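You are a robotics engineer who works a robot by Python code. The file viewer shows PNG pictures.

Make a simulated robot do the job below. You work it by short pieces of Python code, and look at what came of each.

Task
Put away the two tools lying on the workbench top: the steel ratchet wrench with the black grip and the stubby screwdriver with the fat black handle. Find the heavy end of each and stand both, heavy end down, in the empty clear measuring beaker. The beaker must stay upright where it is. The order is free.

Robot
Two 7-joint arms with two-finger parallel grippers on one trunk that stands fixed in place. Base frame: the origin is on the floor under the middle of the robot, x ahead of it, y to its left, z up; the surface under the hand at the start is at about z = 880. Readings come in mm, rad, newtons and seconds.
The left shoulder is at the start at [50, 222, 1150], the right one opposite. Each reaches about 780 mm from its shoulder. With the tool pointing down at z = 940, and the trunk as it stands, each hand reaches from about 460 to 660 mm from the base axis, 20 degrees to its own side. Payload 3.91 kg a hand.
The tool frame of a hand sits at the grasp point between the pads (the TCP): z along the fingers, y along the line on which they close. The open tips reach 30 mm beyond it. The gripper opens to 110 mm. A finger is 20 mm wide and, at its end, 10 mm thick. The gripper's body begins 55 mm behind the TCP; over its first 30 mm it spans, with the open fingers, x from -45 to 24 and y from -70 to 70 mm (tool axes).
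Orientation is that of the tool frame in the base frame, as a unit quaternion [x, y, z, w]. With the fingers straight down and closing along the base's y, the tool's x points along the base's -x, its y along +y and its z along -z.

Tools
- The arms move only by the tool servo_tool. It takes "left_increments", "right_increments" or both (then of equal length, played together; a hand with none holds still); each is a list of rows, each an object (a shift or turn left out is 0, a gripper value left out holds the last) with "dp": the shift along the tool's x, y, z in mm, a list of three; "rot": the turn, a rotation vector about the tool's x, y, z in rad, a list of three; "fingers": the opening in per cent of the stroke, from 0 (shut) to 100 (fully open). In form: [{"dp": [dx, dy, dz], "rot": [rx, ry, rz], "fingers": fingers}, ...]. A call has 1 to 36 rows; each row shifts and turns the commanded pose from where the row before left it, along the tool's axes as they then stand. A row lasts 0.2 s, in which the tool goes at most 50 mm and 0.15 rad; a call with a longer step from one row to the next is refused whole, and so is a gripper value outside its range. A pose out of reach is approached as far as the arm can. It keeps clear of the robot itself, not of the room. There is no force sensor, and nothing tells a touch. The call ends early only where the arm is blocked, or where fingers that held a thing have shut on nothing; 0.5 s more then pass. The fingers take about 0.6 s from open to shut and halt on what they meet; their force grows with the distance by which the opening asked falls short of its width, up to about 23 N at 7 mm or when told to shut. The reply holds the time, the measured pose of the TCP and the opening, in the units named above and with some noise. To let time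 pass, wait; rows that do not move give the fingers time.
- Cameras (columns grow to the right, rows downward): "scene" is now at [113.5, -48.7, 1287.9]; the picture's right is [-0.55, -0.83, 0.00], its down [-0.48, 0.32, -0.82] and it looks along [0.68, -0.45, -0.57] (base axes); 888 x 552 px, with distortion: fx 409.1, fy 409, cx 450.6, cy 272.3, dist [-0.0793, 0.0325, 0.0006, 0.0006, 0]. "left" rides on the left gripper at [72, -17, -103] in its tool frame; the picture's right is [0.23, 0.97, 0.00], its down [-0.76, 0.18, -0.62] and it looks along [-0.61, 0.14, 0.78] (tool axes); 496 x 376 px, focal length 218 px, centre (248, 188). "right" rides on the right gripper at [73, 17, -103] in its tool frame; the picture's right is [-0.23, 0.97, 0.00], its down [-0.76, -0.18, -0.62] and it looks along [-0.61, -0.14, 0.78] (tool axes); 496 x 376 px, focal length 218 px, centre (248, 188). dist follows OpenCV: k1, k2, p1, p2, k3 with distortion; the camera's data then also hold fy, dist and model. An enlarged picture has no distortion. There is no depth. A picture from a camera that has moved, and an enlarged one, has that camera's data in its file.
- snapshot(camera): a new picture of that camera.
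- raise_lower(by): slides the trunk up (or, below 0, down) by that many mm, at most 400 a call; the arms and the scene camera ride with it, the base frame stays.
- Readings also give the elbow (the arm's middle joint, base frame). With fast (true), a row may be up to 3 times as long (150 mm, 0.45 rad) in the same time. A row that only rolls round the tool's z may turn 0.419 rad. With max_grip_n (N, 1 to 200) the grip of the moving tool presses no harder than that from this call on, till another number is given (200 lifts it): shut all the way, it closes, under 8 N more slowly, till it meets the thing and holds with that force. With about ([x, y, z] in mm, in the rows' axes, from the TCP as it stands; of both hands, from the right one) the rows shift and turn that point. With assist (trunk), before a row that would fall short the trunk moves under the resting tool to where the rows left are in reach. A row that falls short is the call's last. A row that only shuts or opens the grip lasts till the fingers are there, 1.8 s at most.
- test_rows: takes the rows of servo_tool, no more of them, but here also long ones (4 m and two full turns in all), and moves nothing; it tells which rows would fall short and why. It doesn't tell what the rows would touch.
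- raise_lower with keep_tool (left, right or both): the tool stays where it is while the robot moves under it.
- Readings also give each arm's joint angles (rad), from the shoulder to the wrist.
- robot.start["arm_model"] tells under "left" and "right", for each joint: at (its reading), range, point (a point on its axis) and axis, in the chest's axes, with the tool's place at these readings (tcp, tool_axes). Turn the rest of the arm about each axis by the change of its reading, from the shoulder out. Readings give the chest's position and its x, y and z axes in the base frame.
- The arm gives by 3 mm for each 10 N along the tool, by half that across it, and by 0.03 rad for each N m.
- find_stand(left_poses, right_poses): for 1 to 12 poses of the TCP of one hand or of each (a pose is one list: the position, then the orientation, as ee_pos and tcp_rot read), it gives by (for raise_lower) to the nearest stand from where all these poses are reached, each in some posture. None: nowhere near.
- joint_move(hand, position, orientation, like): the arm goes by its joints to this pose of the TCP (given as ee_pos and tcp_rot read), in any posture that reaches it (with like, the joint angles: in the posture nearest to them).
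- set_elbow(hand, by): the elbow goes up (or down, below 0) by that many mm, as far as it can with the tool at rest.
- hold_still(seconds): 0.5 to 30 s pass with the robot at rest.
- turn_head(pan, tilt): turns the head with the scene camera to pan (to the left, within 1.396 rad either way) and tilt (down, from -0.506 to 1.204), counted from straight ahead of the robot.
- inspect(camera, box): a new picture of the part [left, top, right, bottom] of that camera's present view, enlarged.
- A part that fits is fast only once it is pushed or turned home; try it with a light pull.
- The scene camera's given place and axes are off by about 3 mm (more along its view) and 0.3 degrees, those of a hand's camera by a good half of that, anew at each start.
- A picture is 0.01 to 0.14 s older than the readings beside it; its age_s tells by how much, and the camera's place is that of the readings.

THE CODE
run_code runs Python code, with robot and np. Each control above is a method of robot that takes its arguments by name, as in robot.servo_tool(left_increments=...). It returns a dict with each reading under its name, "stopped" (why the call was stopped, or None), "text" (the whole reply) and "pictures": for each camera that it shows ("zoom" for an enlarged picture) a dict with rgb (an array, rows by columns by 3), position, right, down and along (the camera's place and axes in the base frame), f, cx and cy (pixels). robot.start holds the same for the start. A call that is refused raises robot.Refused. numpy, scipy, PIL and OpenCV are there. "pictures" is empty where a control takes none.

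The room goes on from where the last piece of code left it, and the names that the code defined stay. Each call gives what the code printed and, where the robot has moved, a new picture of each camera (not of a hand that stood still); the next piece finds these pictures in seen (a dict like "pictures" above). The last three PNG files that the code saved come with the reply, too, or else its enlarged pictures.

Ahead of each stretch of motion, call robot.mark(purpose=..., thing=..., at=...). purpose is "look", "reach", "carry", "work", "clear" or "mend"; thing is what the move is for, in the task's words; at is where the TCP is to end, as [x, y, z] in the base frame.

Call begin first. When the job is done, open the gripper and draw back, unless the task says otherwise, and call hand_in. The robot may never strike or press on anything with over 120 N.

Request:
begin()

```text
The code runs in /workdir/runs/start0.
clock: 0.0
left_ee_pos: [398.1, -51.0, 1114.8]
left_tcp_rot: [0.0, 1.0, 0.0, 0.0]
left_opening: 110.1
left_joint angles: [1.82, 0.061, -1.358, 1.421, 1.791, -1.829, 1.415]
left_elbow: [340.9, 221.1, 1228.7]
right_ee_pos: [323.7, -401.4, 1176.4]
right_tcp_rot: [-0.001, 1.0, 0.0, 0.0]
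right_opening: 110.3
right_joint angles: [0.065, 2.012, 0.342, 1.817, -1.025, 1.822, -2.763]
right_elbow: [58.5, -489.2, 1283.1]
trunk travel left (down, up): [-392.0, 90.0]
chest position: [-0.3, -0.5, 1150.9]
chest axes: [[1.0, 0.0, 0.0], [0.0, 1.0, 0.0], [0.0, 0.0, 1.0]]
head pan, tilt: [-0.586, 0.609]
at 0 s; pictures: scene, right, left
```

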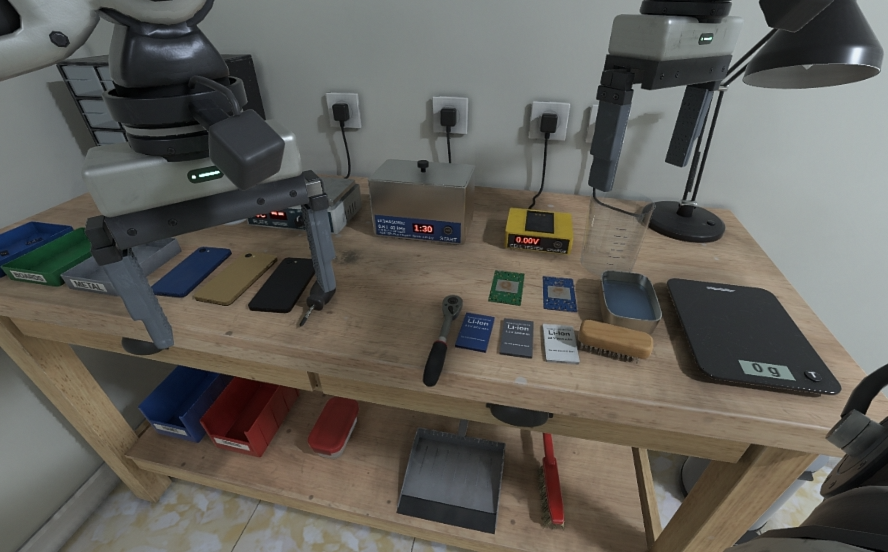

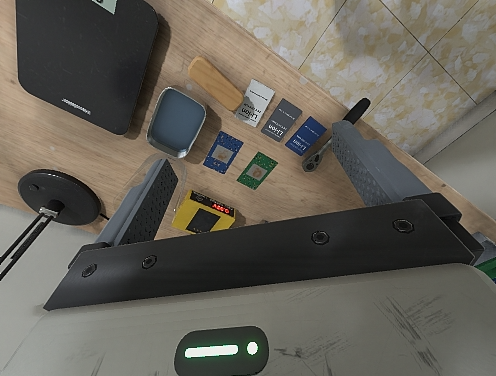

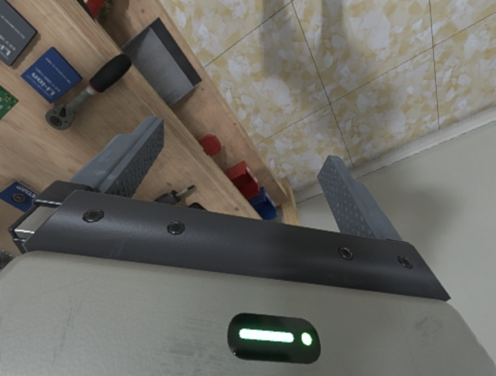

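```python
print(robot.start.keys())
for k,v in robot.start['pictures'].items():
    print(k,{a:(b if a!='rgb' else b.shape) for a,b in v.items()})
print(robot.start['arm_model'])
z1=robot.inspect(camera='scene',box=[390,280,510,400])
z2=robot.inspect(camera='scene',box=[270,250,370,350])
z3=robot.inspect(camera='scene',box=[550,160,700,310])
print(z1['text'])
print({a:(b if a!='rgb' else b.shape) for a,b in z1['pictures']['zoom'].items()})
```

```text
dict_keys(['stopped', 'text', 'clock', 'left_ee_pos', 'left_tcp_rot', 'left_opening', 'left_joint angles', 'left_elbow', 'right_ee_pos', 'right_tcp_rot', 'right_opening', 'right_joint angles', 'right_elbow', 'trunk travel left (down, up)', 'chest position', 'chest axes', 'head pan, tilt', 'pictures', 'arm_model'])
scene {'position': array([ 113.5,  -48.7, 1287.9]), 'right': array([-0.553 , -0.8332,  0.    ]), 'down': array([-0.4766,  0.3163, -0.8203]), 'along': array([ 0.6834, -0.4536, -0.572 ]), 'f': 409.1, 'cx': 450.6, 'cy': 272.3, 'fy': 409.0, 'dist': array([-0.0793,  0.0325,  0.0006,  0.0006,  0.    ]), 'model': 'radial', 'age_s': 0.026, 'rgb': (552, 888, 3)}
right {'position': array([ 250.3, -385.4, 1280.2]), 'right': array([0.2257, 0.9742, 0.0011]), 'down': array([ 0.7609, -0.1771,  0.6242]), 'along': array([ 0.6083, -0.14  , -0.7812]), 'f': 218.5, 'cx': 248.0, 'cy': 188.0, 'age_s': 0.024, 'rgb': (376, 496, 3)}
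left {'position': array([ 327.7,  -67.4, 1219.6]), 'right': array([-2.266e-01,  9.740e-01,  9.000e-04]), 'down': array([0.7621, 0.1767, 0.6228]), 'along': array([ 0.6065,  0.1418, -0.7824]), 'f': 218.5, 'cx': 248.0, 'cy': 188.0, 'age_s': 0.042, 'rgb': (376, 496, 3)}
{'left': {'at': [1.82055, 0.06021, -1.35752, 1.42035, 1.79123, -1.82841, 1.41581], 'range': [[-1.15192, 2.96706], [-0.40143, 2.56563], [-2.56563, 2.56563], [0.03491, 2.51327], [-2.86234, 2.86234], [-2.00713, 2.00713], [-3.00197, 3.00197]], 'point': [[50.0, 157.8, 0.0], [50.0, 222.2, 0.0], [136.4, 227.6, 22.0], [337.9, 220.7, 77.8], [370.8, 136.7, 105.5], [400.1, -50.4, 155.2], [400.1, -50.4, 100.2]], 'axis': [[0.0, -1.0, 0.0], [-0.2472, 0.0, 0.969], [-0.9672, -0.0602, -0.2468], [0.254, -0.2113, -0.9439], [-0.1497, 0.9555, -0.2542], [-0.988, -0.1546, 0.0004], [0.0005, -0.0005, 1.0]], 'slides': [False, False, False, False, False, False, False], 'tcp': [400.1, -50.3, -34.8], 'tool_axes': [[-1.0, -0.0003, 0.0005], [-0.0003, 1.0, 0.0005], [-0.0005, 0.0005, -1.0]]}, 'right': {'at': [0.06493, 2.01236, 0.34296, 1.81689, -1.02521, 1.82265, -2.76216], 'range': [[-1.15192, 2.96706], [-0.40143, 2.56563], [-2.56563, 2.56563], [0.03491, 2.51327], [-2.86234, 2.86234], [-2.00713, 2.00713], [-3.00197, 3.00197]], 'point': [[50.0, -157.8, 0.0], [50.0, -222.2, 0.0], [47.5, -303.0, 38.1], [60.2, -488.4, 134.2], [147.0, -472.1, 167.2], [323.0, -401.7, 216.1], [323.1, -401.7, 161.1]], 'axis': [[0.0, -1.0, 0.0], [-0.9979, 0.0, -0.0648], [-0.0277, -0.9041, 0.4265], [-0.3907, 0.4025, 0.8279], [0.8991, 0.3596, 0.2495], [-0.3714, 0.9285, 0.0001], [0.0003, 0.0003, -1.0]], 'slides': [False, False, False, False, False, False, False], 'tcp': [323.1, -401.6, 26.1], 'tool_axes': [[-1.0, -0.001, -0.0003], [-0.001, 1.0, 0.0003], [0.0003, 0.0003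, -1.0]]}}
4.53 times; it has an f, cx and cy of its own
{'position': array([ 113.5,  -48.7, 1287.9]), 'right': array([-0.553 , -0.8332,  0.    ]), 'down': array([-0.4766,  0.3163, -0.8203]), 'along': array([ 0.6834, -0.4536, -0.572 ]), 'f': 1855.1, 'cx': 446.9, 'cy': -35.1, 'age_s': 0.026, 'rgb': (549, 888, 3)}
at 0 s; pictures: 002_zoom.png, 003_zoom.png, 004_zoom.png
```

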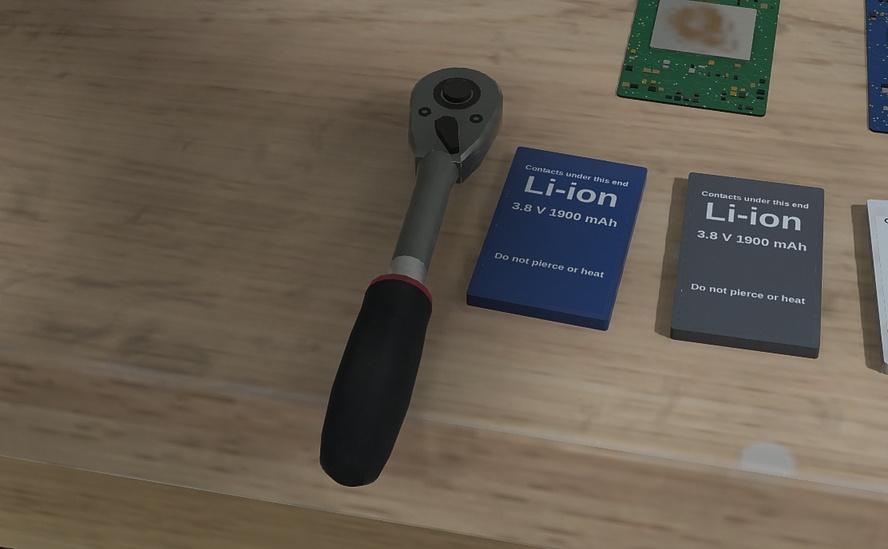

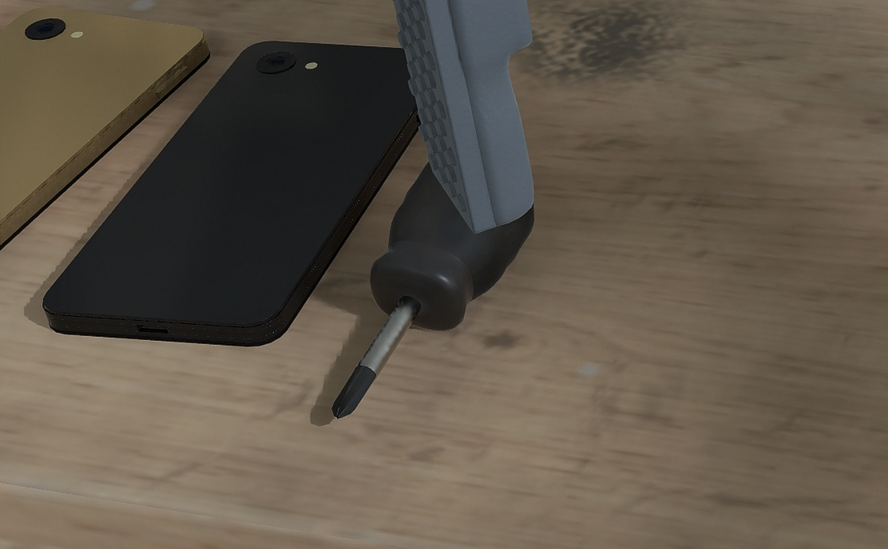

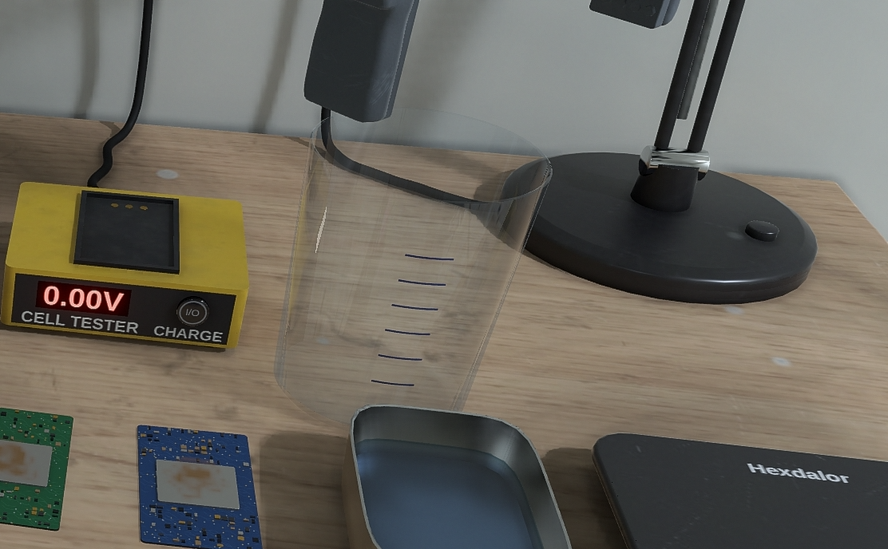

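```python
import cv2
from PIL import Image, ImageDraw
from scipy.spatial.transform import Rotation as R
np.set_printoptions(precision=3,suppress=True)
def ray(p,u,v):
    if p.get('dist') is not None:
        K=np.array([[p['f'],0,p['cx']],[0,p.get('fy',p['f']),p['cy']],[0,0,1]])
        x,y=cv2.undistortPoints(np.array([[[u,v]]],float),K,np.array(p['dist']))[0,0]
    else:
        x=(u-p['cx'])/p['f']; y=(v-p['cy'])/p['f']
    d=p['right']*x+p['down']*y+p['along']
    return np.array(p['position']),d/np.linalg.norm(d)
def onz(p,u,v,z):
    o,d=ray(p,u,v); return o+d*(z-o[2])/d[2]
def proj(p,X):
    X=np.atleast_2d(X)-p['position']
    c=np.stack([X@p['right'],X@p['down'],X@p['along']],1)
    if p.get('dist') is not None:
        K=np.array([[p['f'],0,p['cx']],[0,p.get('fy',p['f']),p['cy']],[0,0,1]])
        return cv2.projectPoints(c,np.zeros(3),np.zeros(3),K,np.array(p['dist']))[0][:,0]
    return np.stack([c[:,0]/c[:,2]*p['f']+p['cx'],c[:,1]/c[:,2]*p['f']+p['cy']],1)
def tri(*rs):
    A=np.zeros((3,3));b=np.zeros(3)
    for o,d in rs:
        M=np.eye(3)-np.outer(d,d);A+=M;b+=M@o
    X=np.linalg.solve(A,b)
    return X,[round(float(np.linalg.norm(np.cross(X-o,d))),1) for o,d in rs]
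S0=robot.start['pictures']
Z1,Z2,Z3=[z['pictures']['zoom'] for z in (z1,z2,z3)]
print('head',onz(Z1,455,92,900),'end',onz(Z1,349,475,890))
print('sd tip',onz(Z2,338,415,890),'collar',onz(Z2,408,305,897))
print('beaker bottom',onz(Z3,370,385,880))
for uv in [(0,305),(440,402),(830,452),(730,195),(370,178),(90,193)]:
    print(uv,onz(S0['scene'],*uv,880))
a=robot.inspect(camera='right',box=[270,80,390,190]); ZR1=a['pictures']['zoom']
a=robot.inspect(camera='left',box=[20,35,150,145]); ZL1=a['pictures']['zoom']
a=robot.inspect(camera='left',box=[130,160,230,230]); ZL2=a['pictures']['zoom']
```

```text
head [ 513.83  -317.653  900.   ] end [ 403.625 -209.672  890.   ]
sd tip [ 596.226 -108.458  890.   ] collar [ 621.818 -136.92   897.   ]
beaker bottom [ 464.58  -620.623  880.   ]
(0, 305) [931.986 294.398 880.   ]
(440, 402) [ 380.351 -210.465  880.   ]
(830, 452) [  81.988 -528.989  880.   ]
(730, 195) [  496.603 -1142.535   880.   ]
(370, 178) [1080.375 -435.501  880.   ]
(90, 193) [1415.511  205.746  880.   ]
at 0 s; pictures: 005_zoom.png, 006_zoom.png, 007_zoom.png
```

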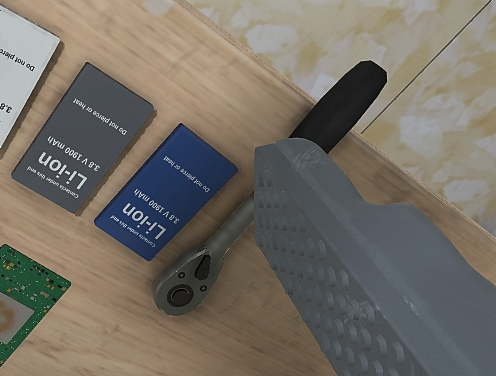

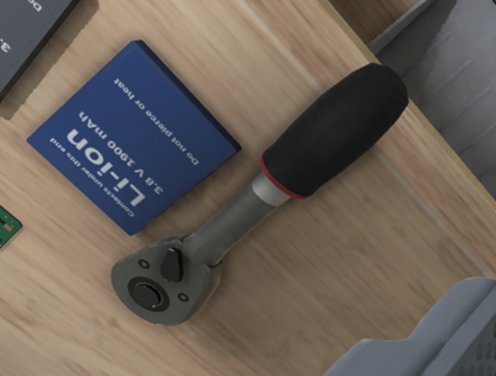

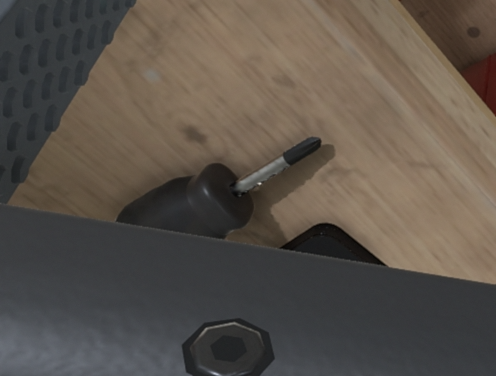

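```python
print('button',tri(ray(Z1,455,89),ray(ZR1,179.5,297.5),ray(ZL1,146,296)))
print('screw a',tri(ray(Z1,425,111),ray(ZR1,203,289),ray(ZL1,183,297)))
print('screw b',tri(ray(Z1,476,118),ray(ZR1,181,274),ray(ZL1,144,264)))
print('end',tri(ray(Z1,349,470),ray(ZR1,375,68),ray(ZL1,394,80)))
print('ring',tri(ray(Z1,402,292),ray(ZL1,283,178)))
print('batt corner1',tri(ray(Z1,467,295),ray(ZR1,238,169),ray(ZL1,241,149)))
print('batt corner2',tri(ray(Z1,519,147),ray(ZR1,149,261),ray(ZL1,130,235)))
print('batt corner3',tri(ray(Z1,647,168),ray(ZR1,94,222),ray(ZL1,27,140)))
print('batt corner4',tri(ray(Z1,609,320),ray(ZR1,180,124),ray(ZL1,132,42)))
print('pcb corner',tri(ray(Z1,617,96),ray(ZR1,71,284),ray(ZL1,22,225)))
print('sd tip',tri(ray(Z2,337,417),ray(ZL2,321,141)))
print('sd black',tri(ray(Z2,367,370),ray(ZL2,287,158)))
print('sd collar',tri(ray(Z2,409,303),ray(ZL2,236,189)))
print('knot',tri(ray(Z2,499,340),ray(ZL2,194,134)))
print('spot',tri(ray(Z2,588,369),ray(ZL2,152,75)))
a=robot.inspect(camera='right',box=[100,130,240,260]); ZR2=a['pictures']['zoom']
a=robot.inspect(camera='scene',box=[570,175,670,240]); Z4=a['pictures']['zoom']
a=robot.inspect(camera='scene',box=[565,225,665,290]); Z5=a['pictures']['zoom']
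```

```text
button (array([ 515.169, -317.528,  903.488]), [2.5, 3.0, 0.9])
screw a (array([ 512.922, -303.525,  901.991]), [2.8, 3.3, 0.7])
screw b (array([ 500.509, -315.559,  901.753]), [2.5, 2.6, 0.5])
end (array([ 408.553, -210.944,  888.593]), [2.1, 2.6, 0.6])
ring (array([ 455.604, -259.631,  887.856]), [0.1, 0.1])
batt corner1 (array([ 450.311, -277.535,  883.247]), [2.3, 3.2, 0.9])
batt corner2 (array([ 497.47 , -330.881,  884.728]), [2.9, 3.2, 0.7])
batt corner3 (array([ 465.21 , -359.956,  884.148]), [2.3, 2.4, 0.5])
batt corner4 (array([ 418.221, -307.815,  883.428]), [2.4, 2.1, 0.7])
pcb corner (array([ 505.772, -379.11 ,  880.015]), [3.2, 3.5, 0.9])
sd tip (array([ 610.408, -109.765,  877.772]), [0.1, 0.1])
sd black (array([ 616.025, -121.257,  885.047]), [0.0, 0.0])
sd collar (array([ 634.182, -139.595,  888.068]), [0.1, 0.1])
knot (array([ 619.841, -159.025,  875.736]), [0.6, 0.6])
spot (array([ 595.343, -175.627,  874.424]), [0.3, 0.3])
at 0 s; pictures: 008_zoom.png, 009_zoom.png, 010_zoom.png
```

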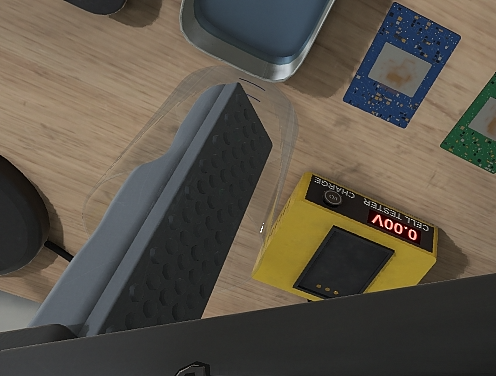

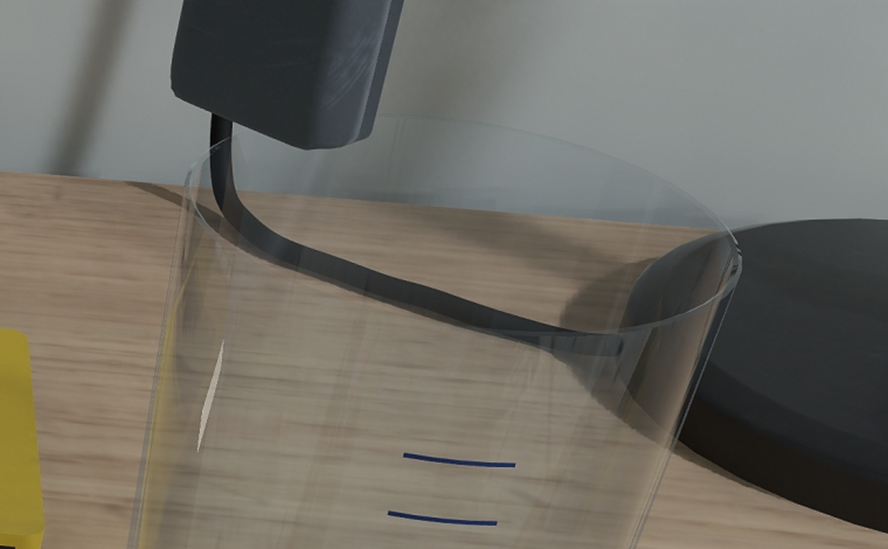

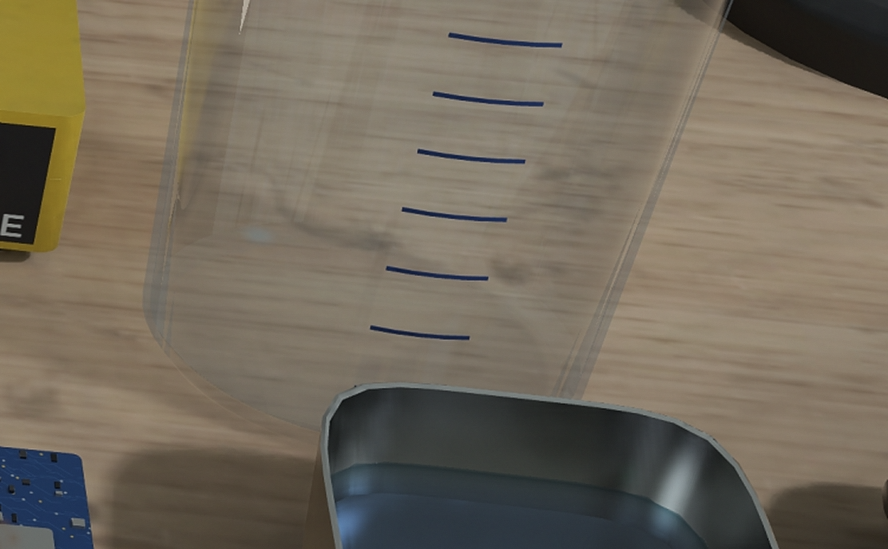

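```python
from scipy.optimize import least_squares
ZT=878.5
rim=[(187,185),(196,163),(225,141),(400,116),(500,126),(600,152),(680,187),(725,223),(741,260),(725,295),(690,316),(630,331),(560,335),(480,329),(230,242),(200,215)]
base=[(144,305),(155,340),(190,378),(240,408),(300,431)]
sideL=[(Z4,186,190),(Z4,130,540),(Z5,146,290),(Z5,185,20)]
sideR=[(Z4,738,280),(Z4,680,440),(Z5,583,395),(Z5,725,20)]
th=np.linspace(0,2*np.pi,721)
def circ(x,y,z,r): return np.stack([x+r*np.cos(th),y+r*np.sin(th),z+0*th],1)
def res(q):
    x,y,h,r0,r1=q
    out=[]
    for u,v in rim:
        P=onz(Z4,u,v,ZT+h); out.append(np.hypot(P[0]-x,P[1]-y)-r1)
    for u,v in base:
        P=onz(Z5,u,v,ZT); out.append(np.hypot(P[0]-x,P[1]-y)-r0)
    for p,u,v in sideL+sideR:
        zs=np.linspace(-30,h+30,400); o,d=ray(p,u,v)
        P=o+np.outer((zs+ZT-o[2])/d[2],d)
        out.append(np.min(np.hypot(P[:,0]-x,P[:,1]-y)-(r0+(r1-r0)*zs/h)))
    return out
s=least_squares(res,[464,-620,130,42,48]);print(s.x,np.round(s.fun,1))
bx,by,bh,br0,br1=s.x
def draw(p,curves,name,scale=1,pts=()):
    im=Image.fromarray(p['rgb']);im=im.resize((im.width*scale,im.height*scale),Image.LANCZOS);d=ImageDraw.Draw(im)
    for c in curves:
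        for u,v in proj(p,c)[::max(1,len(c)//60)]*scale: d.ellipse([u-1,v-1,u+1,v+1],fill='red')
    for c in pts:
        for u,v in proj(p,c)*scale: d.ellipse([u-3,v-3,u+3,v+3],outline='lime')
    im.save(name)
cs=[circ(bx,by,ZT,br0),circ(bx,by,ZT+bh,br1)]
draw(Z3,cs,'a.png');draw(ZR2,cs,'b.png',2)
```

```text
[ 468.265 -624.657  126.351   46.475   51.642] [ 0.5  0.4  0.1 -0.9 -0.3 -0.3  0.2  0.3  0.1  0.2  0.3  0.3 -0.1 -0.8
 -1.4 -0.3 -0.   0.4  0.5 -0.  -0.5  0.5  0.1 -0.3  0.9  0.3  0.6 -0.6
 -0.1]
at 0 s; pictures: a.png, b.png
```

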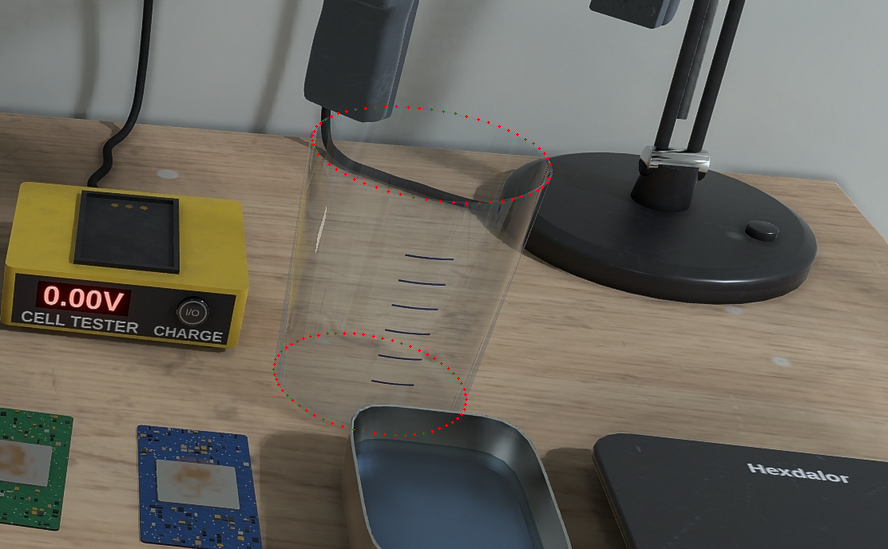

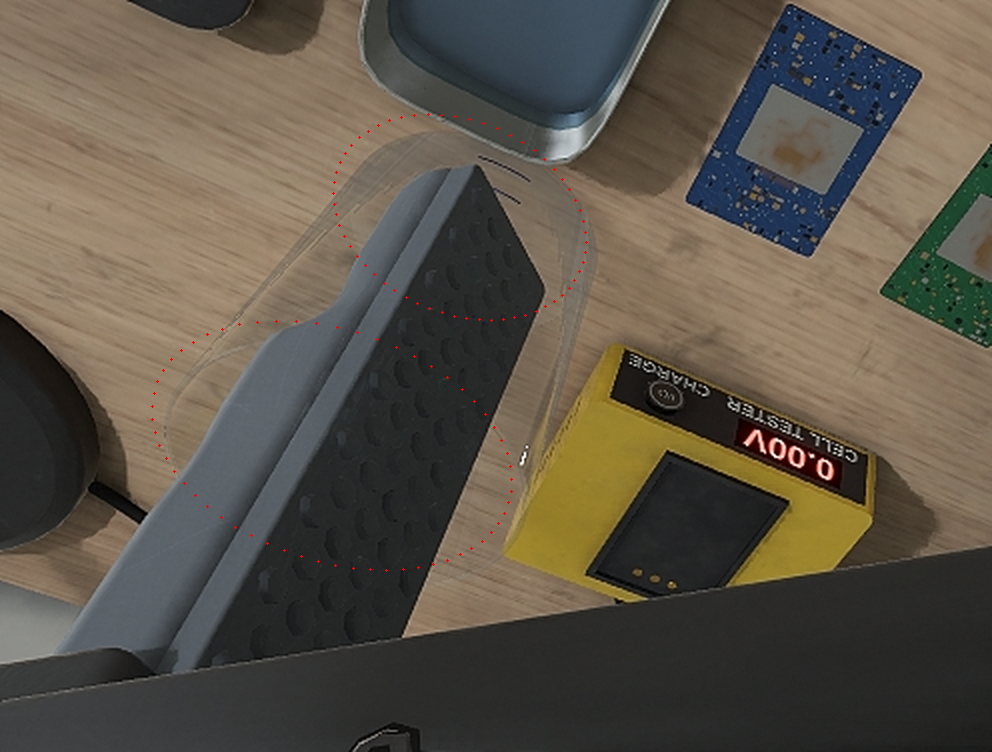

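```python
a=robot.inspect(camera='scene',box=[560,0,888,250]); Z6=a['pictures']['zoom']
a=robot.inspect(camera='right',box=[0,150,150,300]); ZR3=a['pictures']['zoom']
a=robot.inspect(camera='scene',box=[60,60,380,360]); Z7=a['pictures']['zoom']
```

```text
at 0 s; pictures: 011_zoom.png, 012_zoom.png, 013_zoom.png
```

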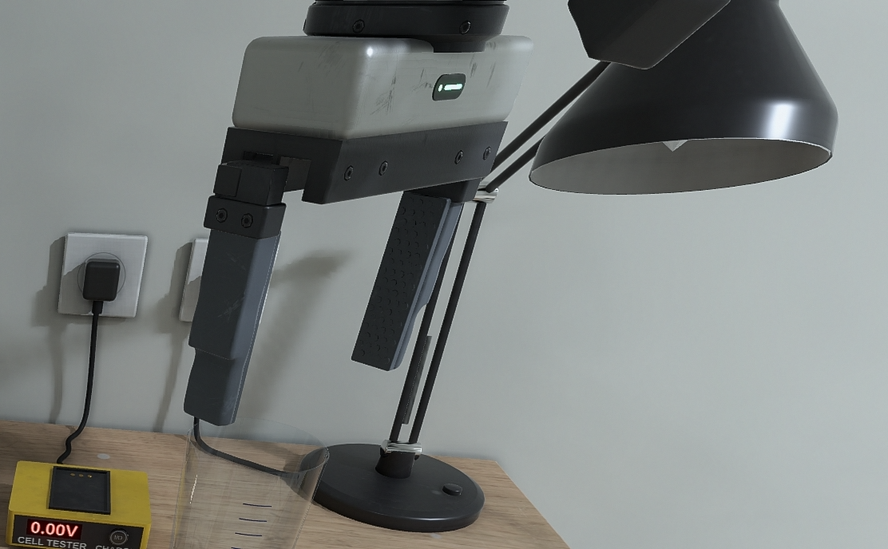

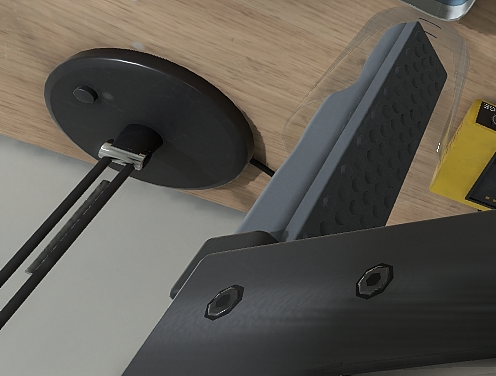

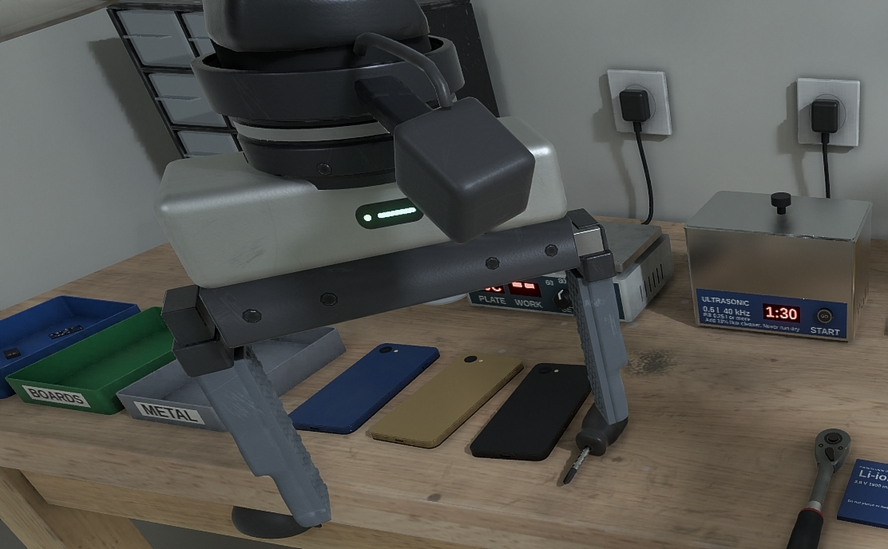

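```python
print('lamp pivot',tri(ray(Z6,402,447),ray(ZR3,122,156)))
print('lamp button',tri(ray(Z6,452,488),ray(ZR3,84,95)))
o,d1=ray(Z6,530,178);o,d2=ray(Z6,833,152)
ang=np.arccos(d1@d2);dm=(d1+d2)/np.linalg.norm(d1+d2)
for D in (120,140,160,180): print(D,o+dm*D/2/np.sin(ang/2))
o,d=ray(Z6,485,196)
for t in (800,900,1000): print(o+d*t)
AM=robot.start['arm_model']
def fk(side,q,chest=np.array([-0.3,-0.5,1150.9])):
    m=AM[side];Rm=np.eye(3);t=np.zeros(3);pts=[]
    for i in range(7):
        p=np.array(m['point'][i]);a=np.array(m['axis'][i]);a=a/np.linalg.norm(a)
        pts.append(Rm@p+t+chest)
        Ri=R.from_rotvec(a*(q[i]-m['at'][i])).as_matrix()
        t=Rm@(p-Ri@p)+t;Rm=Rm@Ri
    return Rm@np.array(m['tcp'])+t+chest, Rm@np.array(m['tool_axes']).T, np.array(pts)
def ik(side,P,Rt,q0,chest=np.array([-0.3,-0.5,1150.9]),w=0.5):
    rg=np.array(AM[side]['range']);q0=np.clip(q0,rg[:,0]+0.031,rg[:,1]-0.031)
    def f(q):
        p,r,_=fk(side,q,chest)
        return np.r_[p-P,200*R.from_matrix(r@Rt.T).as_rotvec(),w*(q-q0)]
    s=least_squares(f,q0,bounds=(rg[:,0]+0.03,rg[:,1]-0.03))
    return s.x,np.linalg.norm(s.fun[:6])
print(fk('right',robot.start['right_joint angles']))
# phone edge near the screwdriver
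for uv in [(283,322),(420,100),(45,305)]: print(onz(Z2,*uv,886))
for uv in [(371,275),(472,290),(392,222),(534,222)]: print(onz(Z2,*uv,893))
```

```text
lamp pivot (array([ 496.541, -922.529,  915.297]), [2.8, 2.8])
lamp button (array([ 442.052, -936.232,  887.676]), [2.2, 2.2])
120 [ 303.711 -668.065 1216.279]
140 [ 335.412 -771.292 1204.342]
160 [ 367.114 -874.519 1192.405]
180 [ 398.816 -977.747 1180.468]
[ 434.717 -772.316 1173.008]
[ 474.869 -862.768 1158.646]
[ 515.021 -953.219 1144.285]
(array([ 322.839, -402.114, 1176.698]), array([[-1.   , -0.002, -0.   ],
       [-0.002,  1.   ,  0.001],
       [ 0.   ,  0.001, -1.   ]]), array([[  49.7  , -158.3  , 1150.9  ],
       [  49.7  , -222.7  , 1150.9  ],
       [  47.199, -303.514, 1188.971],
       [  59.904, -488.956, 1284.989],
       [ 146.737, -472.693, 1317.922],
       [ 322.799, -402.361, 1366.697],
       [ 322.881, -402.319, 1311.697]]))
[ 648.204 -107.663  886.   ]
[ 736.141 -175.825  886.   ]
[693.228 -53.363 886.   ]
[ 646.011 -133.333  893.   ]
[ 623.567 -154.98   893.   ]
[ 667.236 -146.131  893.   ]
[ 644.175 -180.876  893.   ]
at 0 s; pictures: none, as the robot has not moved
```

```python
from scipy.spatial.transform import Slerp
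last=robot.start
def pose(side,r=None):
    r=r or last
    return np.array(r[side+'_ee_pos'],float),R.from_quat(r[side+'_tcp_rot'])
def rows_from(P0,R0,poses,fing=None):
    rows=[]
    for i,(P,Rt) in enumerate(poses):
        row={'dp':[float(x) for x in R0.inv().apply(P-P0)],'rot':[float(x) for x in (R0.inv()*Rt).as_rotvec()]}
        if fing is not None and fing[i] is not None: row['fingers']=float(fing[i])
        rows.append(row);P0,R0=P,Rt
    return rows
def ease(n,a=0.25):
    t=np.linspace(0,1,400);v=np.minimum(1,np.minimum(t,1-t)/a+0.12);s=np.cumsum(v);s=(s-s[0])/(s[-1]-s[0])
    return np.interp(np.arange(1,n+1)/n,t,s)
def line(P0,R0,P1,R1,n):
    sl=Slerp([0,1],R.concatenate([R0,R1]))
    return [(P0+(np.array(P1)-P0)*s,sl(min(s,1))) for s in ease(n)]
def show(r):
    print('stopped',r['stopped'])
    for k in ('clock','left_ee_pos','right_ee_pos','right_tcp_rot','right_opening','right_joint angles','right_elbow','chest position'): print(k,r.get(k))
P0,R0=pose('left')
tgt=np.array([400,260,1130.])
rows=rows_from(P0,R0,line(P0,R0,tgt,R0,9))
t=robot.test_rows(left_increments=rows);print(t['text'])
robot.mark(purpose='clear',thing='left hand out of the way to the stubby screwdriver',at=list(tgt))
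last=robot.servo_tool(left_increments=rows);print(last['text'])
a=robot.inspect(camera='scene',box=[285,265,355,335]); Z8=a['pictures']['zoom']
```

```text
every row is in reach
clock: 2.3
left_ee_pos: [400.9, 263.5, 1133.2]
left_tcp_rot: [0.0, 1.0, -0.001, 0.0]
left_opening: 110.1
left_joint angles: [2.019, 0.991, -1.564, 1.808, 1.911, -1.878, 0.871]
left_elbow: [212.9, 461.9, 1227.8]
right_ee_pos: [323.7, -401.4, 1176.4]
right_tcp_rot: [-0.001, 1.0, 0.0, 0.0]
right_opening: 110.3
right_joint angles: [0.065, 2.012, 0.342, 1.817, -1.025, 1.822, -2.763]
right_elbow: [58.5, -489.2, 1283.1]
left joints allow a turn about the tool's z of: [3.84, -2.094]
trunk travel left (down, up): [-392.0, 90.0]
chest position: [-0.3, -0.5, 1150.9]
chest axes: [[1.0, 0.0, 0.0], [0.0, 1.0, 0.0], [0.0, 0.0, 1.0]]
head pan, tilt: [-0.586, 0.609]
at 2 s; pictures: scene, left, 016_zoom.png
```

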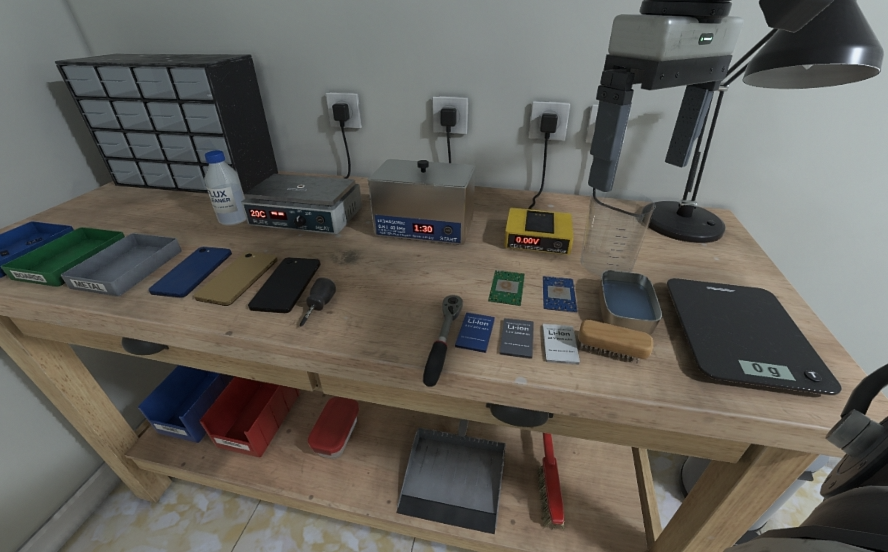

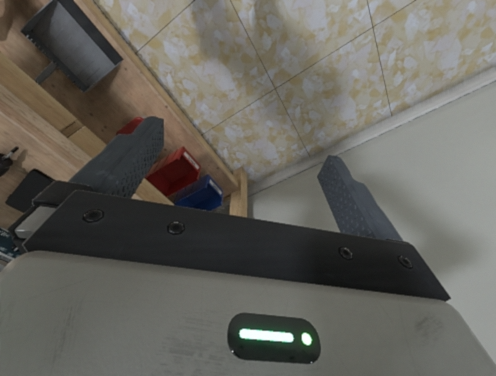

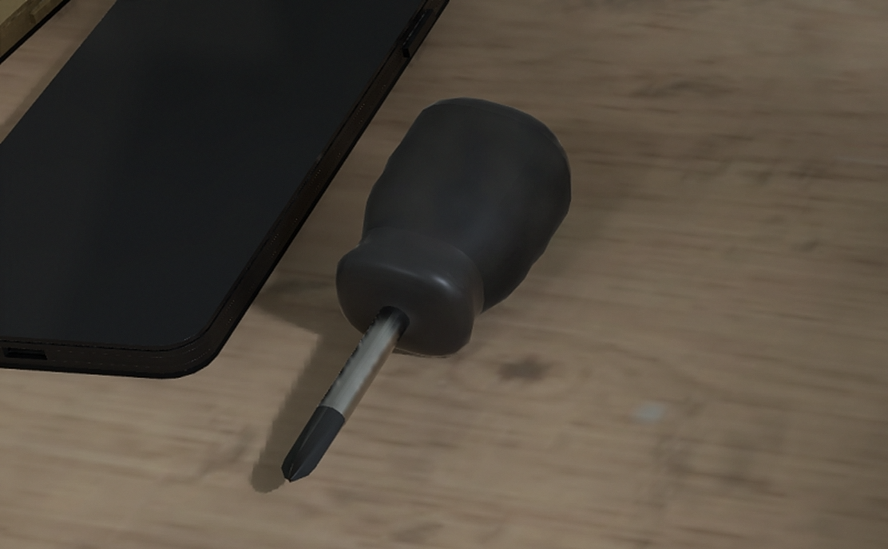

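```python
S1=dict(seen)
a=robot.inspect(camera='left',box=[0,130,80,200]); ZL3=a['pictures']['zoom']
print(Z8['f'])
for nm,uv,z in [('tip',(289,480),882),('collar',(393,320),890),('butt',(497,150),897),('mid',(465,220),895),('L',(368,200),895),('R',(543,255),895)]:
    print(nm,onz(Z8,*uv,z))
```

```text
3162.0
tip [ 605.066 -109.261  882.   ]
collar [ 630.318 -138.905  890.   ]
butt [ 663.682 -173.006  897.   ]
mid [ 646.972 -160.073  895.   ]
L [ 664.41  -145.817  895.   ]
R [ 627.272 -169.206  895.   ]
at 2 s; pictures: 018_zoom.png
```

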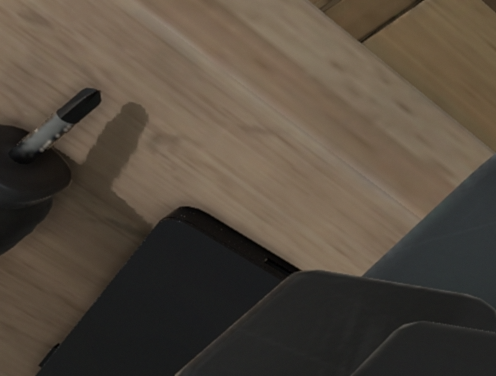

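```python
print('sd tip',tri(ray(Z8,289,480),ray(ZL2,321,141),ray(ZL3,98,91)), tri(ray(ZL2,321,141),ray(ZL3,98,91)))
print('sd black',tri(ray(Z8,330,417),ray(ZL2,287,158),ray(ZL3,65,118)), tri(ray(ZL2,287,158),ray(ZL3,65,118)))
print('sd collar',tri(ray(Z8,393,320),ray(ZL2,236,189),ray(ZL3,18,155)),tri(ray(ZL2,236,189),ray(ZL3,18,155)))
print('phone port',tri(ray(Z8,25,353),ray(ZL3,281,265)))
```

```text
sd tip (array([ 602.479, -108.949,  886.349]), [1.7, 0.7, 1.2]) (array([ 602.122, -108.448,  888.12 ]), [0.2, 0.2])
sd black (array([ 613.206, -120.738,  888.659]), [1.9, 0.2, 2.1]) (array([ 613.115, -120.574,  890.153]), [1.1, 1.1])
sd collar (array([ 630.502, -139.05 ,  892.025]), [1.7, 0.2, 1.8]) (array([ 630.249, -138.69 ,  893.557]), [0.8, 0.8])
phone port (array([671.948, -76.965, 882.109]), [0.7, 0.7])
at 2 s; pictures: none, as the robot has not moved
```

```python
o,da=ray(ZR3,120,165);_,db=ray(ZR3,0,300);n=np.cross(da,db)
o2,d=ray(Z6,478,196);tt=((o-o2)@n)/(d@n);el=o2+d*tt;print('lamp elbow',el)
o2,d=ray(Z6,403,441);tt=((o-o2)@n)/(d@n);lb=o2+d*tt;print('lamp foot',lb)
def frame(z,x):
    z=np.array(z,float);z/=np.linalg.norm(z);x=np.array(x,float);x-=z*(x@z);x/=np.linalg.norm(x)
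    return R.from_matrix(np.stack([x,np.cross(z,x),z],1))
UP=np.array([0,0,1.])
def hv(deg): return np.array([np.cos(np.radians(deg)),np.sin(np.radians(deg)),0])
def Rgrasp(yaw,al):
    a=np.radians(al);h=hv(yaw);return frame(np.cos(a)*h-np.sin(a)*UP,np.sin(a)*h+np.cos(a)*UP)
def Rplace(camyaw,be):
    return Rgrasp(camyaw,90+be)
q0=np.array(last['right_joint angles'])
def rep(nm,P,Rt,seeds,chest=np.array([-0.3,-0.5,1150.9])):
    for s in seeds:
        q,e=ik('right',np.array(P,float),Rt.as_matrix(),np.array(s),chest)
        pts=fk('right',q,chest)[2]
        print(nm,'err %.1f'%e,np.round(q,2),'elbow',np.round(pts[3]),'wrist',np.round(pts[5]))
sd=[[0.8,1.2,0.0,1.3,-1.0,1.5,1.5],[0.8,1.2,0,1.3,-1.0,1.5,-2.5],[0.8,1.2,0,1.3,2.1,-1.5,-1.5]]
rep('sd',[598,-104,904],Rgrasp(-47,27),sd)
rep('ratchet',[430,-233,908],Rgrasp(-45,40),sd)
for cy in (90,120,150,180,210):
    rep('beaker %d'%cy,np.array([471,-622,985])+hv(cy)*10,Rplace(cy,30),sd[:2])
```

```text
lamp elbow [ 426.422 -743.523 1176.936]
lamp foot [ 410.685 -730.116 1002.26 ]
sd err 0.0 [ 1.26  0.05 -1.65  1.09 -2.83  1.75  1.93] elbow [ 333. -218. 1059.] wrist [483.  20. 990.]
sd err 0.0 [ 0.64 -0.37 -0.33  1.09 -1.13 -1.43 -1.92] elbow [ 229. -109.  941.] wrist [483.  20. 990.]
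sd err 0.0 [ 1.23  0.05 -1.6   1.09  0.25 -1.76 -1.25] elbow [ 331. -218. 1051.] wrist [483.  20. 990.]
ratchet err 0.0 [ 1.18  0.75 -1.59  2.14 -2.71  1.98  2.07] elbow [ 264. -410. 1062.] wrist [ 327. -130. 1030.]
ratchet err 0.0 [ 0.05 -0.37 -0.14  2.14 -0.95 -1.46 -2.61] elbow [  84. -112.  876.] wrist [ 327. -130. 1030.]
ratchet err 0.0 [ 1.18  0.75 -1.59  2.14  0.43 -1.98 -1.07] elbow [ 264. -410. 1062.] wrist [ 327. -130. 1030.]
beaker 90 err 0.0 [-0.94  2.17  0.43  1.14  1.6  -1.2   1.64] elbow [ 202. -463. 1239.] wrist [ 471. -517. 1150.]
beaker 90 err 0.0 [ 1.04  1.06 -0.69  1.15 -2.51  1.75 -1.77] elbow [ 192. -476. 1086.] wrist [ 471. -517. 1150.]
beaker 120 err 46.8 [-0.73  2.54 -0.57  1.41  0.36  0.26  2.97] elbow [ 222. -401. 1317.] wrist [ 375. -564. 1133.]
beaker 120 err 0.0 [ 0.79  1.23 -0.51  1.36 -2.31  1.52 -2.18] elbow [ 138. -500. 1087.] wrist [ 418. -531. 1150.]
beaker 150 err 0.0 [-0.62  2.4  -0.44  1.37 -0.22  0.38  2.97] elbow [ 189. -430. 1314.] wrist [ 380. -569. 1150.]
beaker 150 err 0.0 [ 0.57  1.38 -0.38  1.37 -1.98  1.25 -2.73] elbow [ 100. -513. 1107.] wrist [ 380. -570. 1150.]
beaker 180 err 0.0 [ 0.56  1.35 -0.28  1.18 -1.69  1.27  2.8 ] elbow [ 104. -512. 1101.] wrist [ 366. -622. 1150.]
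beaker 180 err 51.1 [-0.23  1.76 -0.02  1.47 -1.57  0.78 -2.97] elbow [  82. -515. 1201.] wrist [ 360. -563. 1139.]
beaker 210 err 0.0 [ 0.98  1.18 -0.43  0.75 -1.68  1.55  2.04] elbow [ 160. -495. 1099.] wrist [ 380. -674. 1150.]
beaker 210 err 0.0 [-1.02  2.31 -0.51  0.75 -2.49 -1.21 -1.7 ] elbow [ 224. -449. 1238.] wrist [ 380. -675. 1150.]
at 2 s; pictures: none, as the robot has not moved
```

```python
def ik_el(P,Rt,ez,q0,chest=np.array([-0.3,-0.5,1150.9])):
    rg=np.array(AM['right']['range']);q0=np.clip(q0,rg[:,0]+0.011,rg[:,1]-0.011);Rt=Rt.as_matrix()
    def f(q):
        p,r,pts=fk('right',q,chest)
        return np.r_[p-P,200*R.from_matrix(r@Rt.T).as_rotvec(),0.1*(pts[3][2]-ez)]
    s=least_squares(f,q0,bounds=(rg[:,0]+0.01,rg[:,1]-0.01))
    return s.x,np.linalg.norm(s.fun[:6])
h=hv(-47)
Pg=np.array([602.5,-109,903])+h*2
Ppre=Pg-h*35+UP*50
Rg=Rgrasp(-47,27)
for nm,P,Rt in [('sdpre',Ppre,Rg),('sd',Pg,Rg),('rat',np.array([430,-233,908.]),Rgrasp(-45,45))]:
  for ez in (1060,1100,1140,1180,1220):
    q,e=ik_el(P,Rt,ez,np.array([1.26,0.4,-1.65,1.09,-2.5,1.75,1.93]))
    print(nm,ez,round(e,1),np.round(q,2),np.round(fk('right',q)[2][3]))
```

```text
sdpre 1060 0.1 [ 1.3   0.05 -1.56  1.22 -2.85  1.9   1.86] [ 337. -218. 1072.]
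sdpre 1100 0.0 [ 1.41  0.04 -1.73  1.22 -2.66  1.86  1.97] [ 344. -216. 1100.]
sdpre 1140 0.0 [ 1.56  0.   -1.96  1.22 -2.4   1.77  2.11] [ 347. -205. 1140.]
sdpre 1180 0.0 [ 1.71 -0.08 -2.21  1.22 -2.14  1.63  2.22] [ 344. -182. 1180.]
sdpre 1220 0.0 [ 1.87 -0.24 -2.51  1.22 -1.81  1.42  2.32] [ 328. -140. 1220.]
sd 1060 0.0 [ 1.27  0.06 -1.66  1.07 -2.83  1.73  1.92] [ 334. -220. 1060.]
sd 1100 0.0 [ 1.42  0.02 -1.94  1.07 -2.54  1.65  2.07] [ 343. -210. 1100.]
sd 1140 0.0 [ 1.58 -0.07 -2.24  1.07 -2.23  1.53  2.2 ] [ 346. -187. 1140.]
sd 1180 0.1 [ 1.71 -0.21 -2.56  1.07 -1.92  1.36  2.3 ] [ 338. -150. 1174.]
sd 1220 0.7 [ 1.71 -0.21 -2.56  1.08 -1.92  1.35  2.3 ] [ 338. -151. 1174.]
rat 1060 0.0 [ 1.15  0.77 -1.51  2.14 -2.63  1.94  2.03] [ 258. -416. 1060.]
rat 1100 0.0 [ 1.36  0.76 -1.74  2.14 -2.51  1.86  2.17] [ 273. -414. 1100.]
rat 1140 0.0 [ 1.56  0.72 -1.96  2.14 -2.4   1.76  2.29] [ 286. -405. 1140.]
rat 1180 0.0 [ 1.73  0.65 -2.17  2.14 -2.3   1.65  2.4 ] [ 296. -389. 1180.]
rat 1220 0.0 [ 1.89  0.54 -2.35  2.14 -2.21  1.51  2.51] [ 304. -363. 1220.]
at 2 s; pictures: none, as the robot has not moved
```

```python
qpre,e=ik_el(Ppre,Rg,1130,np.array([1.26,0.4,-1.65,1.09,-2.5,1.75,1.93]))
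def jpath(qa,qb,extra=None,n=11):
    for s in np.linspace(0,1,n):
        p,r,pts=fk('right',qa+(qb-qa)*s,np.array(last['chest position']))
        print(round(s,2),'tcp',np.round(p),'z',np.round(r[:,2],2),'cam',np.round(p+r@np.array([73,17,-103])),'wrist',np.round(pts[5]),'elb',np.round(pts[3]),'' if extra is None else np.round(p+r@extra))
jpath(q0,qpre)
```

```text
0.0 tcp [ 323. -402. 1177.] z [-0.  0. -1.] cam [ 250. -385. 1280.] wrist [ 323. -402. 1367.] elb [  60. -489. 1285.] 
0.1 tcp [ 328. -452. 1121.] z [ 0.   0.1 -1. ] cam [ 278. -406. 1229.] wrist [ 327. -470. 1311.] elb [  54. -511. 1227.] 
0.2 tcp [ 339. -471. 1051.] z [-0.03  0.18 -0.98] cam [ 330. -417. 1166.] wrist [ 344. -505. 1238.] elb [  65. -520. 1168.] 
0.3 tcp [ 359. -459.  979.] z [-0.09  0.22 -0.97] cam [ 392. -413. 1093.] wrist [ 376. -502. 1164.] elb [  92. -516. 1113.] 
0.4 tcp [ 385. -421.  917.] z [-0.17  0.21 -0.96] cam [ 453. -388. 1020.] wrist [ 417. -462. 1100.] elb [ 132. -498. 1070.] 
0.5 tcp [ 416. -366.  872.] z [-0.22  0.14 -0.96] cam [ 504. -344.  961.] wrist [ 458. -391. 1055.] elb [ 180. -468. 1042.] 
0.6 tcp [ 447. -304.  846.] z [-0.23 -0.01 -0.97] cam [ 543. -291.  929.] wrist [ 490. -301. 1031.] elb [ 231. -428. 1032.] 
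0.7 tcp [ 479. -244.  841.] z [-0.14 -0.22 -0.97] cam [ 567. -234.  932.] wrist [ 506. -203. 1025.] elb [ 277. -379. 1038.] 
0.8 tcp [ 513. -190.  856.] z [ 0.05 -0.43 -0.9 ] cam [ 575. -174.  966.] wrist [ 504. -109. 1028.] elb [ 315. -325. 1060.] 
0.9 tcp [ 548. -138.  893.] z [ 0.32 -0.59 -0.74] cam [ 562. -112. 1017.] wrist [ 487.  -26. 1034.] elb [ 339. -267. 1092.] 
1.0 tcp [580. -85. 953.] z [ 0.61 -0.65 -0.45] cam [ 528.  -54. 1065.] wrist [ 465.   39. 1039.] elb [ 347. -208. 1130.]
at 2 s; pictures: none, as the robot has not moved
```

```python
def Rlean(camyaw,leanyaw,lean):
    # fingers down with the camera side toward camyaw, then leaned so that they point toward leanyaw
    return R.from_rotvec(np.cross(-UP,hv(leanyaw))*np.radians(lean))*Rgrasp(camyaw,90)
def sim(poses,q,step=3,extra=None):
    ch=np.array(last['chest position'])
    for i,(P,Rt) in enumerate(poses):
        q,e=ik('right',P,Rt.as_matrix(),q,ch)
        if i%step==0 or i==len(poses)-1:
            pts=fk('right',q,ch)[2]
            print(i,'e%.1f'%e,np.round(q,2),'tcp',np.round(P),'wr',np.round(pts[5]),'el',np.round(pts[3]),'' if extra is None else np.round(P+Rt.apply(extra)))
    return q
def mx(rows): return max(np.linalg.norm(r['dp']) for r in rows),max(np.linalg.norm(r['rot']) for r in rows)
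P0,R0=pose('right')
ss=ease(33,0.12)
poses=[(P0+(Ppre-P0)*s+UP*35*np.sin(np.pi*s),Rlean(180-227*s,-47,63*s**1.3)) for s in ss]
fing=[100-72*min(1,s*1.3) for s in ss]
rows=rows_from(P0,R0,poses,fing);print(mx(rows))
sim(poses,q0)
print(robot.test_rows(right_increments=rows)['text'])
```

```text
(np.float64(17.473322624659453), np.float64(0.14021133582319853))
0 e0.0 [ 0.05  2.03  0.34  1.82 -1.02  1.8  -2.72] tcp [ 326. -399. 1175.] wr [ 326. -398. 1365.] el [  62. -487. 1289.] 
3 e0.0 [-0.03  2.13  0.35  1.85 -0.98  1.66 -2.39] tcp [ 345. -375. 1167.] wr [ 339. -369. 1357.] el [  73. -471. 1315.] 
6 e0.0 [-0.11  2.28  0.35  1.89 -0.96  1.48 -1.94] tcp [ 371. -343. 1154.] wr [ 355. -326. 1343.] el [  91. -443. 1348.] 
9 e0.0 [-0.19  2.46  0.35  1.92 -0.95  1.29 -1.46] tcp [ 397. -311. 1140.] wr [ 369. -282. 1326.] el [ 113. -406. 1378.] 
12 e0.0 [-0.33  2.54  0.46  1.93 -1.06  1.22 -0.9 ] tcp [ 422. -280. 1123.] wr [ 382. -236. 1304.] el [ 147. -385. 1382.] 
15 e0.0 [-0.55  2.54  0.69  1.92 -1.29  1.3  -0.27] tcp [ 448. -248. 1103.] wr [ 394. -190. 1276.] el [ 194. -382. 1358.] 
18 e0.0 [-0.87  2.54  1.    1.89 -1.58  1.5   0.31] tcp [ 474. -216. 1080.] wr [ 406. -144. 1242.] el [ 251. -378. 1307.] 
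21 e18.9 [-1.12  2.54  1.21  1.89 -1.86  1.61  0.78] tcp [ 499. -185. 1053.] wr [ 407. -121. 1206.] el [ 283. -377. 1255.] 
24 e59.3 [-1.12  2.54  1.12  1.94 -2.    1.47  1.25] tcp [ 525. -153. 1023.] wr [ 399. -125. 1176.] el [ 283. -377. 1254.] 
27 e102.9 [-1.12  2.54  1.03  1.97 -2.15  1.34  1.7 ] tcp [ 551. -121.  991.] wr [ 395. -132. 1149.] el [ 283. -378. 1252.] 
30 e144.7 [-1.12  2.54  0.96  1.98 -2.29  1.23  2.1 ] tcp [574. -93. 961.] wr [ 393. -141. 1129.] el [ 284. -379. 1251.] 
32 e156.3 [-1.12  2.54  0.94  1.99 -2.32  1.21  2.2 ] tcp [580. -85. 953.] wr [ 393. -143. 1125.] el [ 284. -379. 1250.] 
right hand would fall short: row 22, 23, 24, 25, 26, 27, 28, 29, 30, 32 (row 22: joint 1, 2 at its end (1 is at the shoulder); short by 14.0 mm and 0.105 rad; another posture of the arm reaches the last pose; with assist the robot looks for a place from which the rows are in reach)
at 2 s; pictures: scene
```

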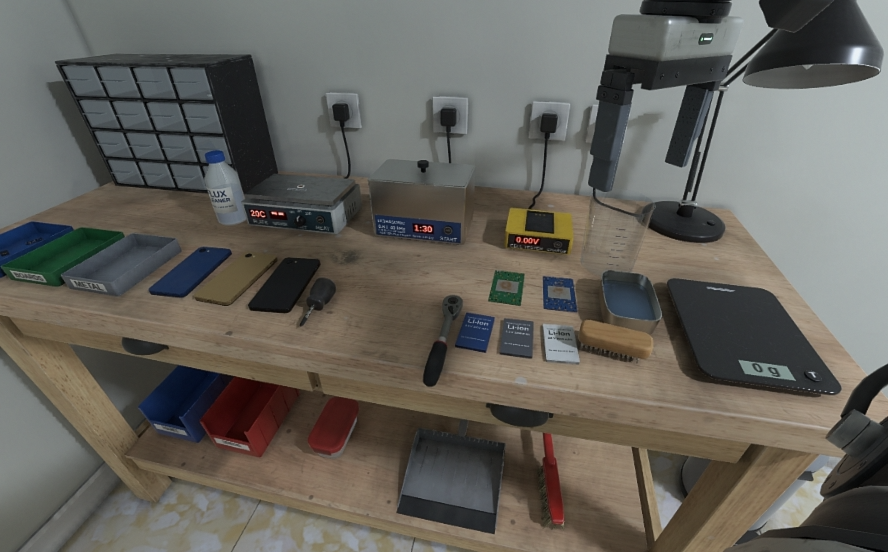

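```python
def bez(ctrl,s):
    c=[np.array(x,float) for x in ctrl]
    while len(c)>1: c=[a+(b-a)*s for a,b in zip(c[:-1],c[1:])]
    return c[0]
cands={}
for nm,c1,c2,pw in [('a',[340,-420,1050],[480,-250,1030],1.0),('b',[340,-450,1030],[480,-300,1030],1.0),('c',[360,-500,1060],[480,-320,1020],1.0),('d',[330,-400,1000],[480,-250,1000],1.3),('e',[330,-480,1000],[480,-300,1000],1.5),('f',[420,-420,1080],[520,-250,1020],0.8)]:
    poses=[(bez([P0,c1,c2,Ppre],s),Rlean(180-227*s,-47,63*s**pw)) for s in ss]
    rows=rows_from(P0,R0,poses,fing);cands[nm]=(poses,rows)
    print(nm,mx(rows),robot.test_rows(right_increments=rows)['text'][:200])
```

```text
a (np.float64(20.734296067938534), np.float64(0.137353765158149)) right hand would fall short: row 24, 25, 26, 27, 28, 29, 30, 31, 32 (row 24: joint 1, 2 at its end (1 is at the shoulder); short by 20.0 mm and 0.122 rad; another posture of the arm reaches the last p
b (np.float64(23.681578579831747), np.float64(0.137353765158149)) right hand would fall short: row 25, 26, 27, 28, 29, 30, 31, 32, 33 (row 25: joint 1, 2 at its end (1 is at the shoulder); short by 24.0 mm and 0.14 rad; another posture of the arm reaches the last po
c (np.float64(25.332132880028755), np.float64(0.137353765158149)) right hand would fall short: row 25, 26, 27, 28, 29, 30, 31, 32, 33 (row 25: joint 1, 2 at its end (1 is at the shoulder); short by 15.0 mm and 0.087 rad; another posture of the arm reaches the last p
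d (np.float64(19.823897689306992), np.float64(0.14021133582319853)) right hand would fall short: row 24, 25, 26, 27, 28, 29, 30, 31, 32 (row 24: joint 1, 2 at its end (1 is at the shoulder); short by 21.0 mm and 0.14 rad; another posture of the arm reaches the last po
e (np.float64(23.656932712903632), np.float64(0.14231462825463886)) right hand would fall short: row 25, 26, 27, 28, 29, 30, 31, 32, 33 (row 25: joint 1, 2 at its end (1 is at the shoulder); short by 18.0 mm and 0.105 rad; another posture of the arm reaches the last p
f (np.float64(18.982305675216942), np.float64(0.14030966793937372)) right hand would fall short: row 23, 24, 25, 26, 27, 28, 29, 30, 31, 32 (row 23: joint 1, 2 at its end (1 is at the shoulder); short by 15.0 mm and 0.105 rad; another posture of the arm reaches the la
at 2 s; pictures: scene
```

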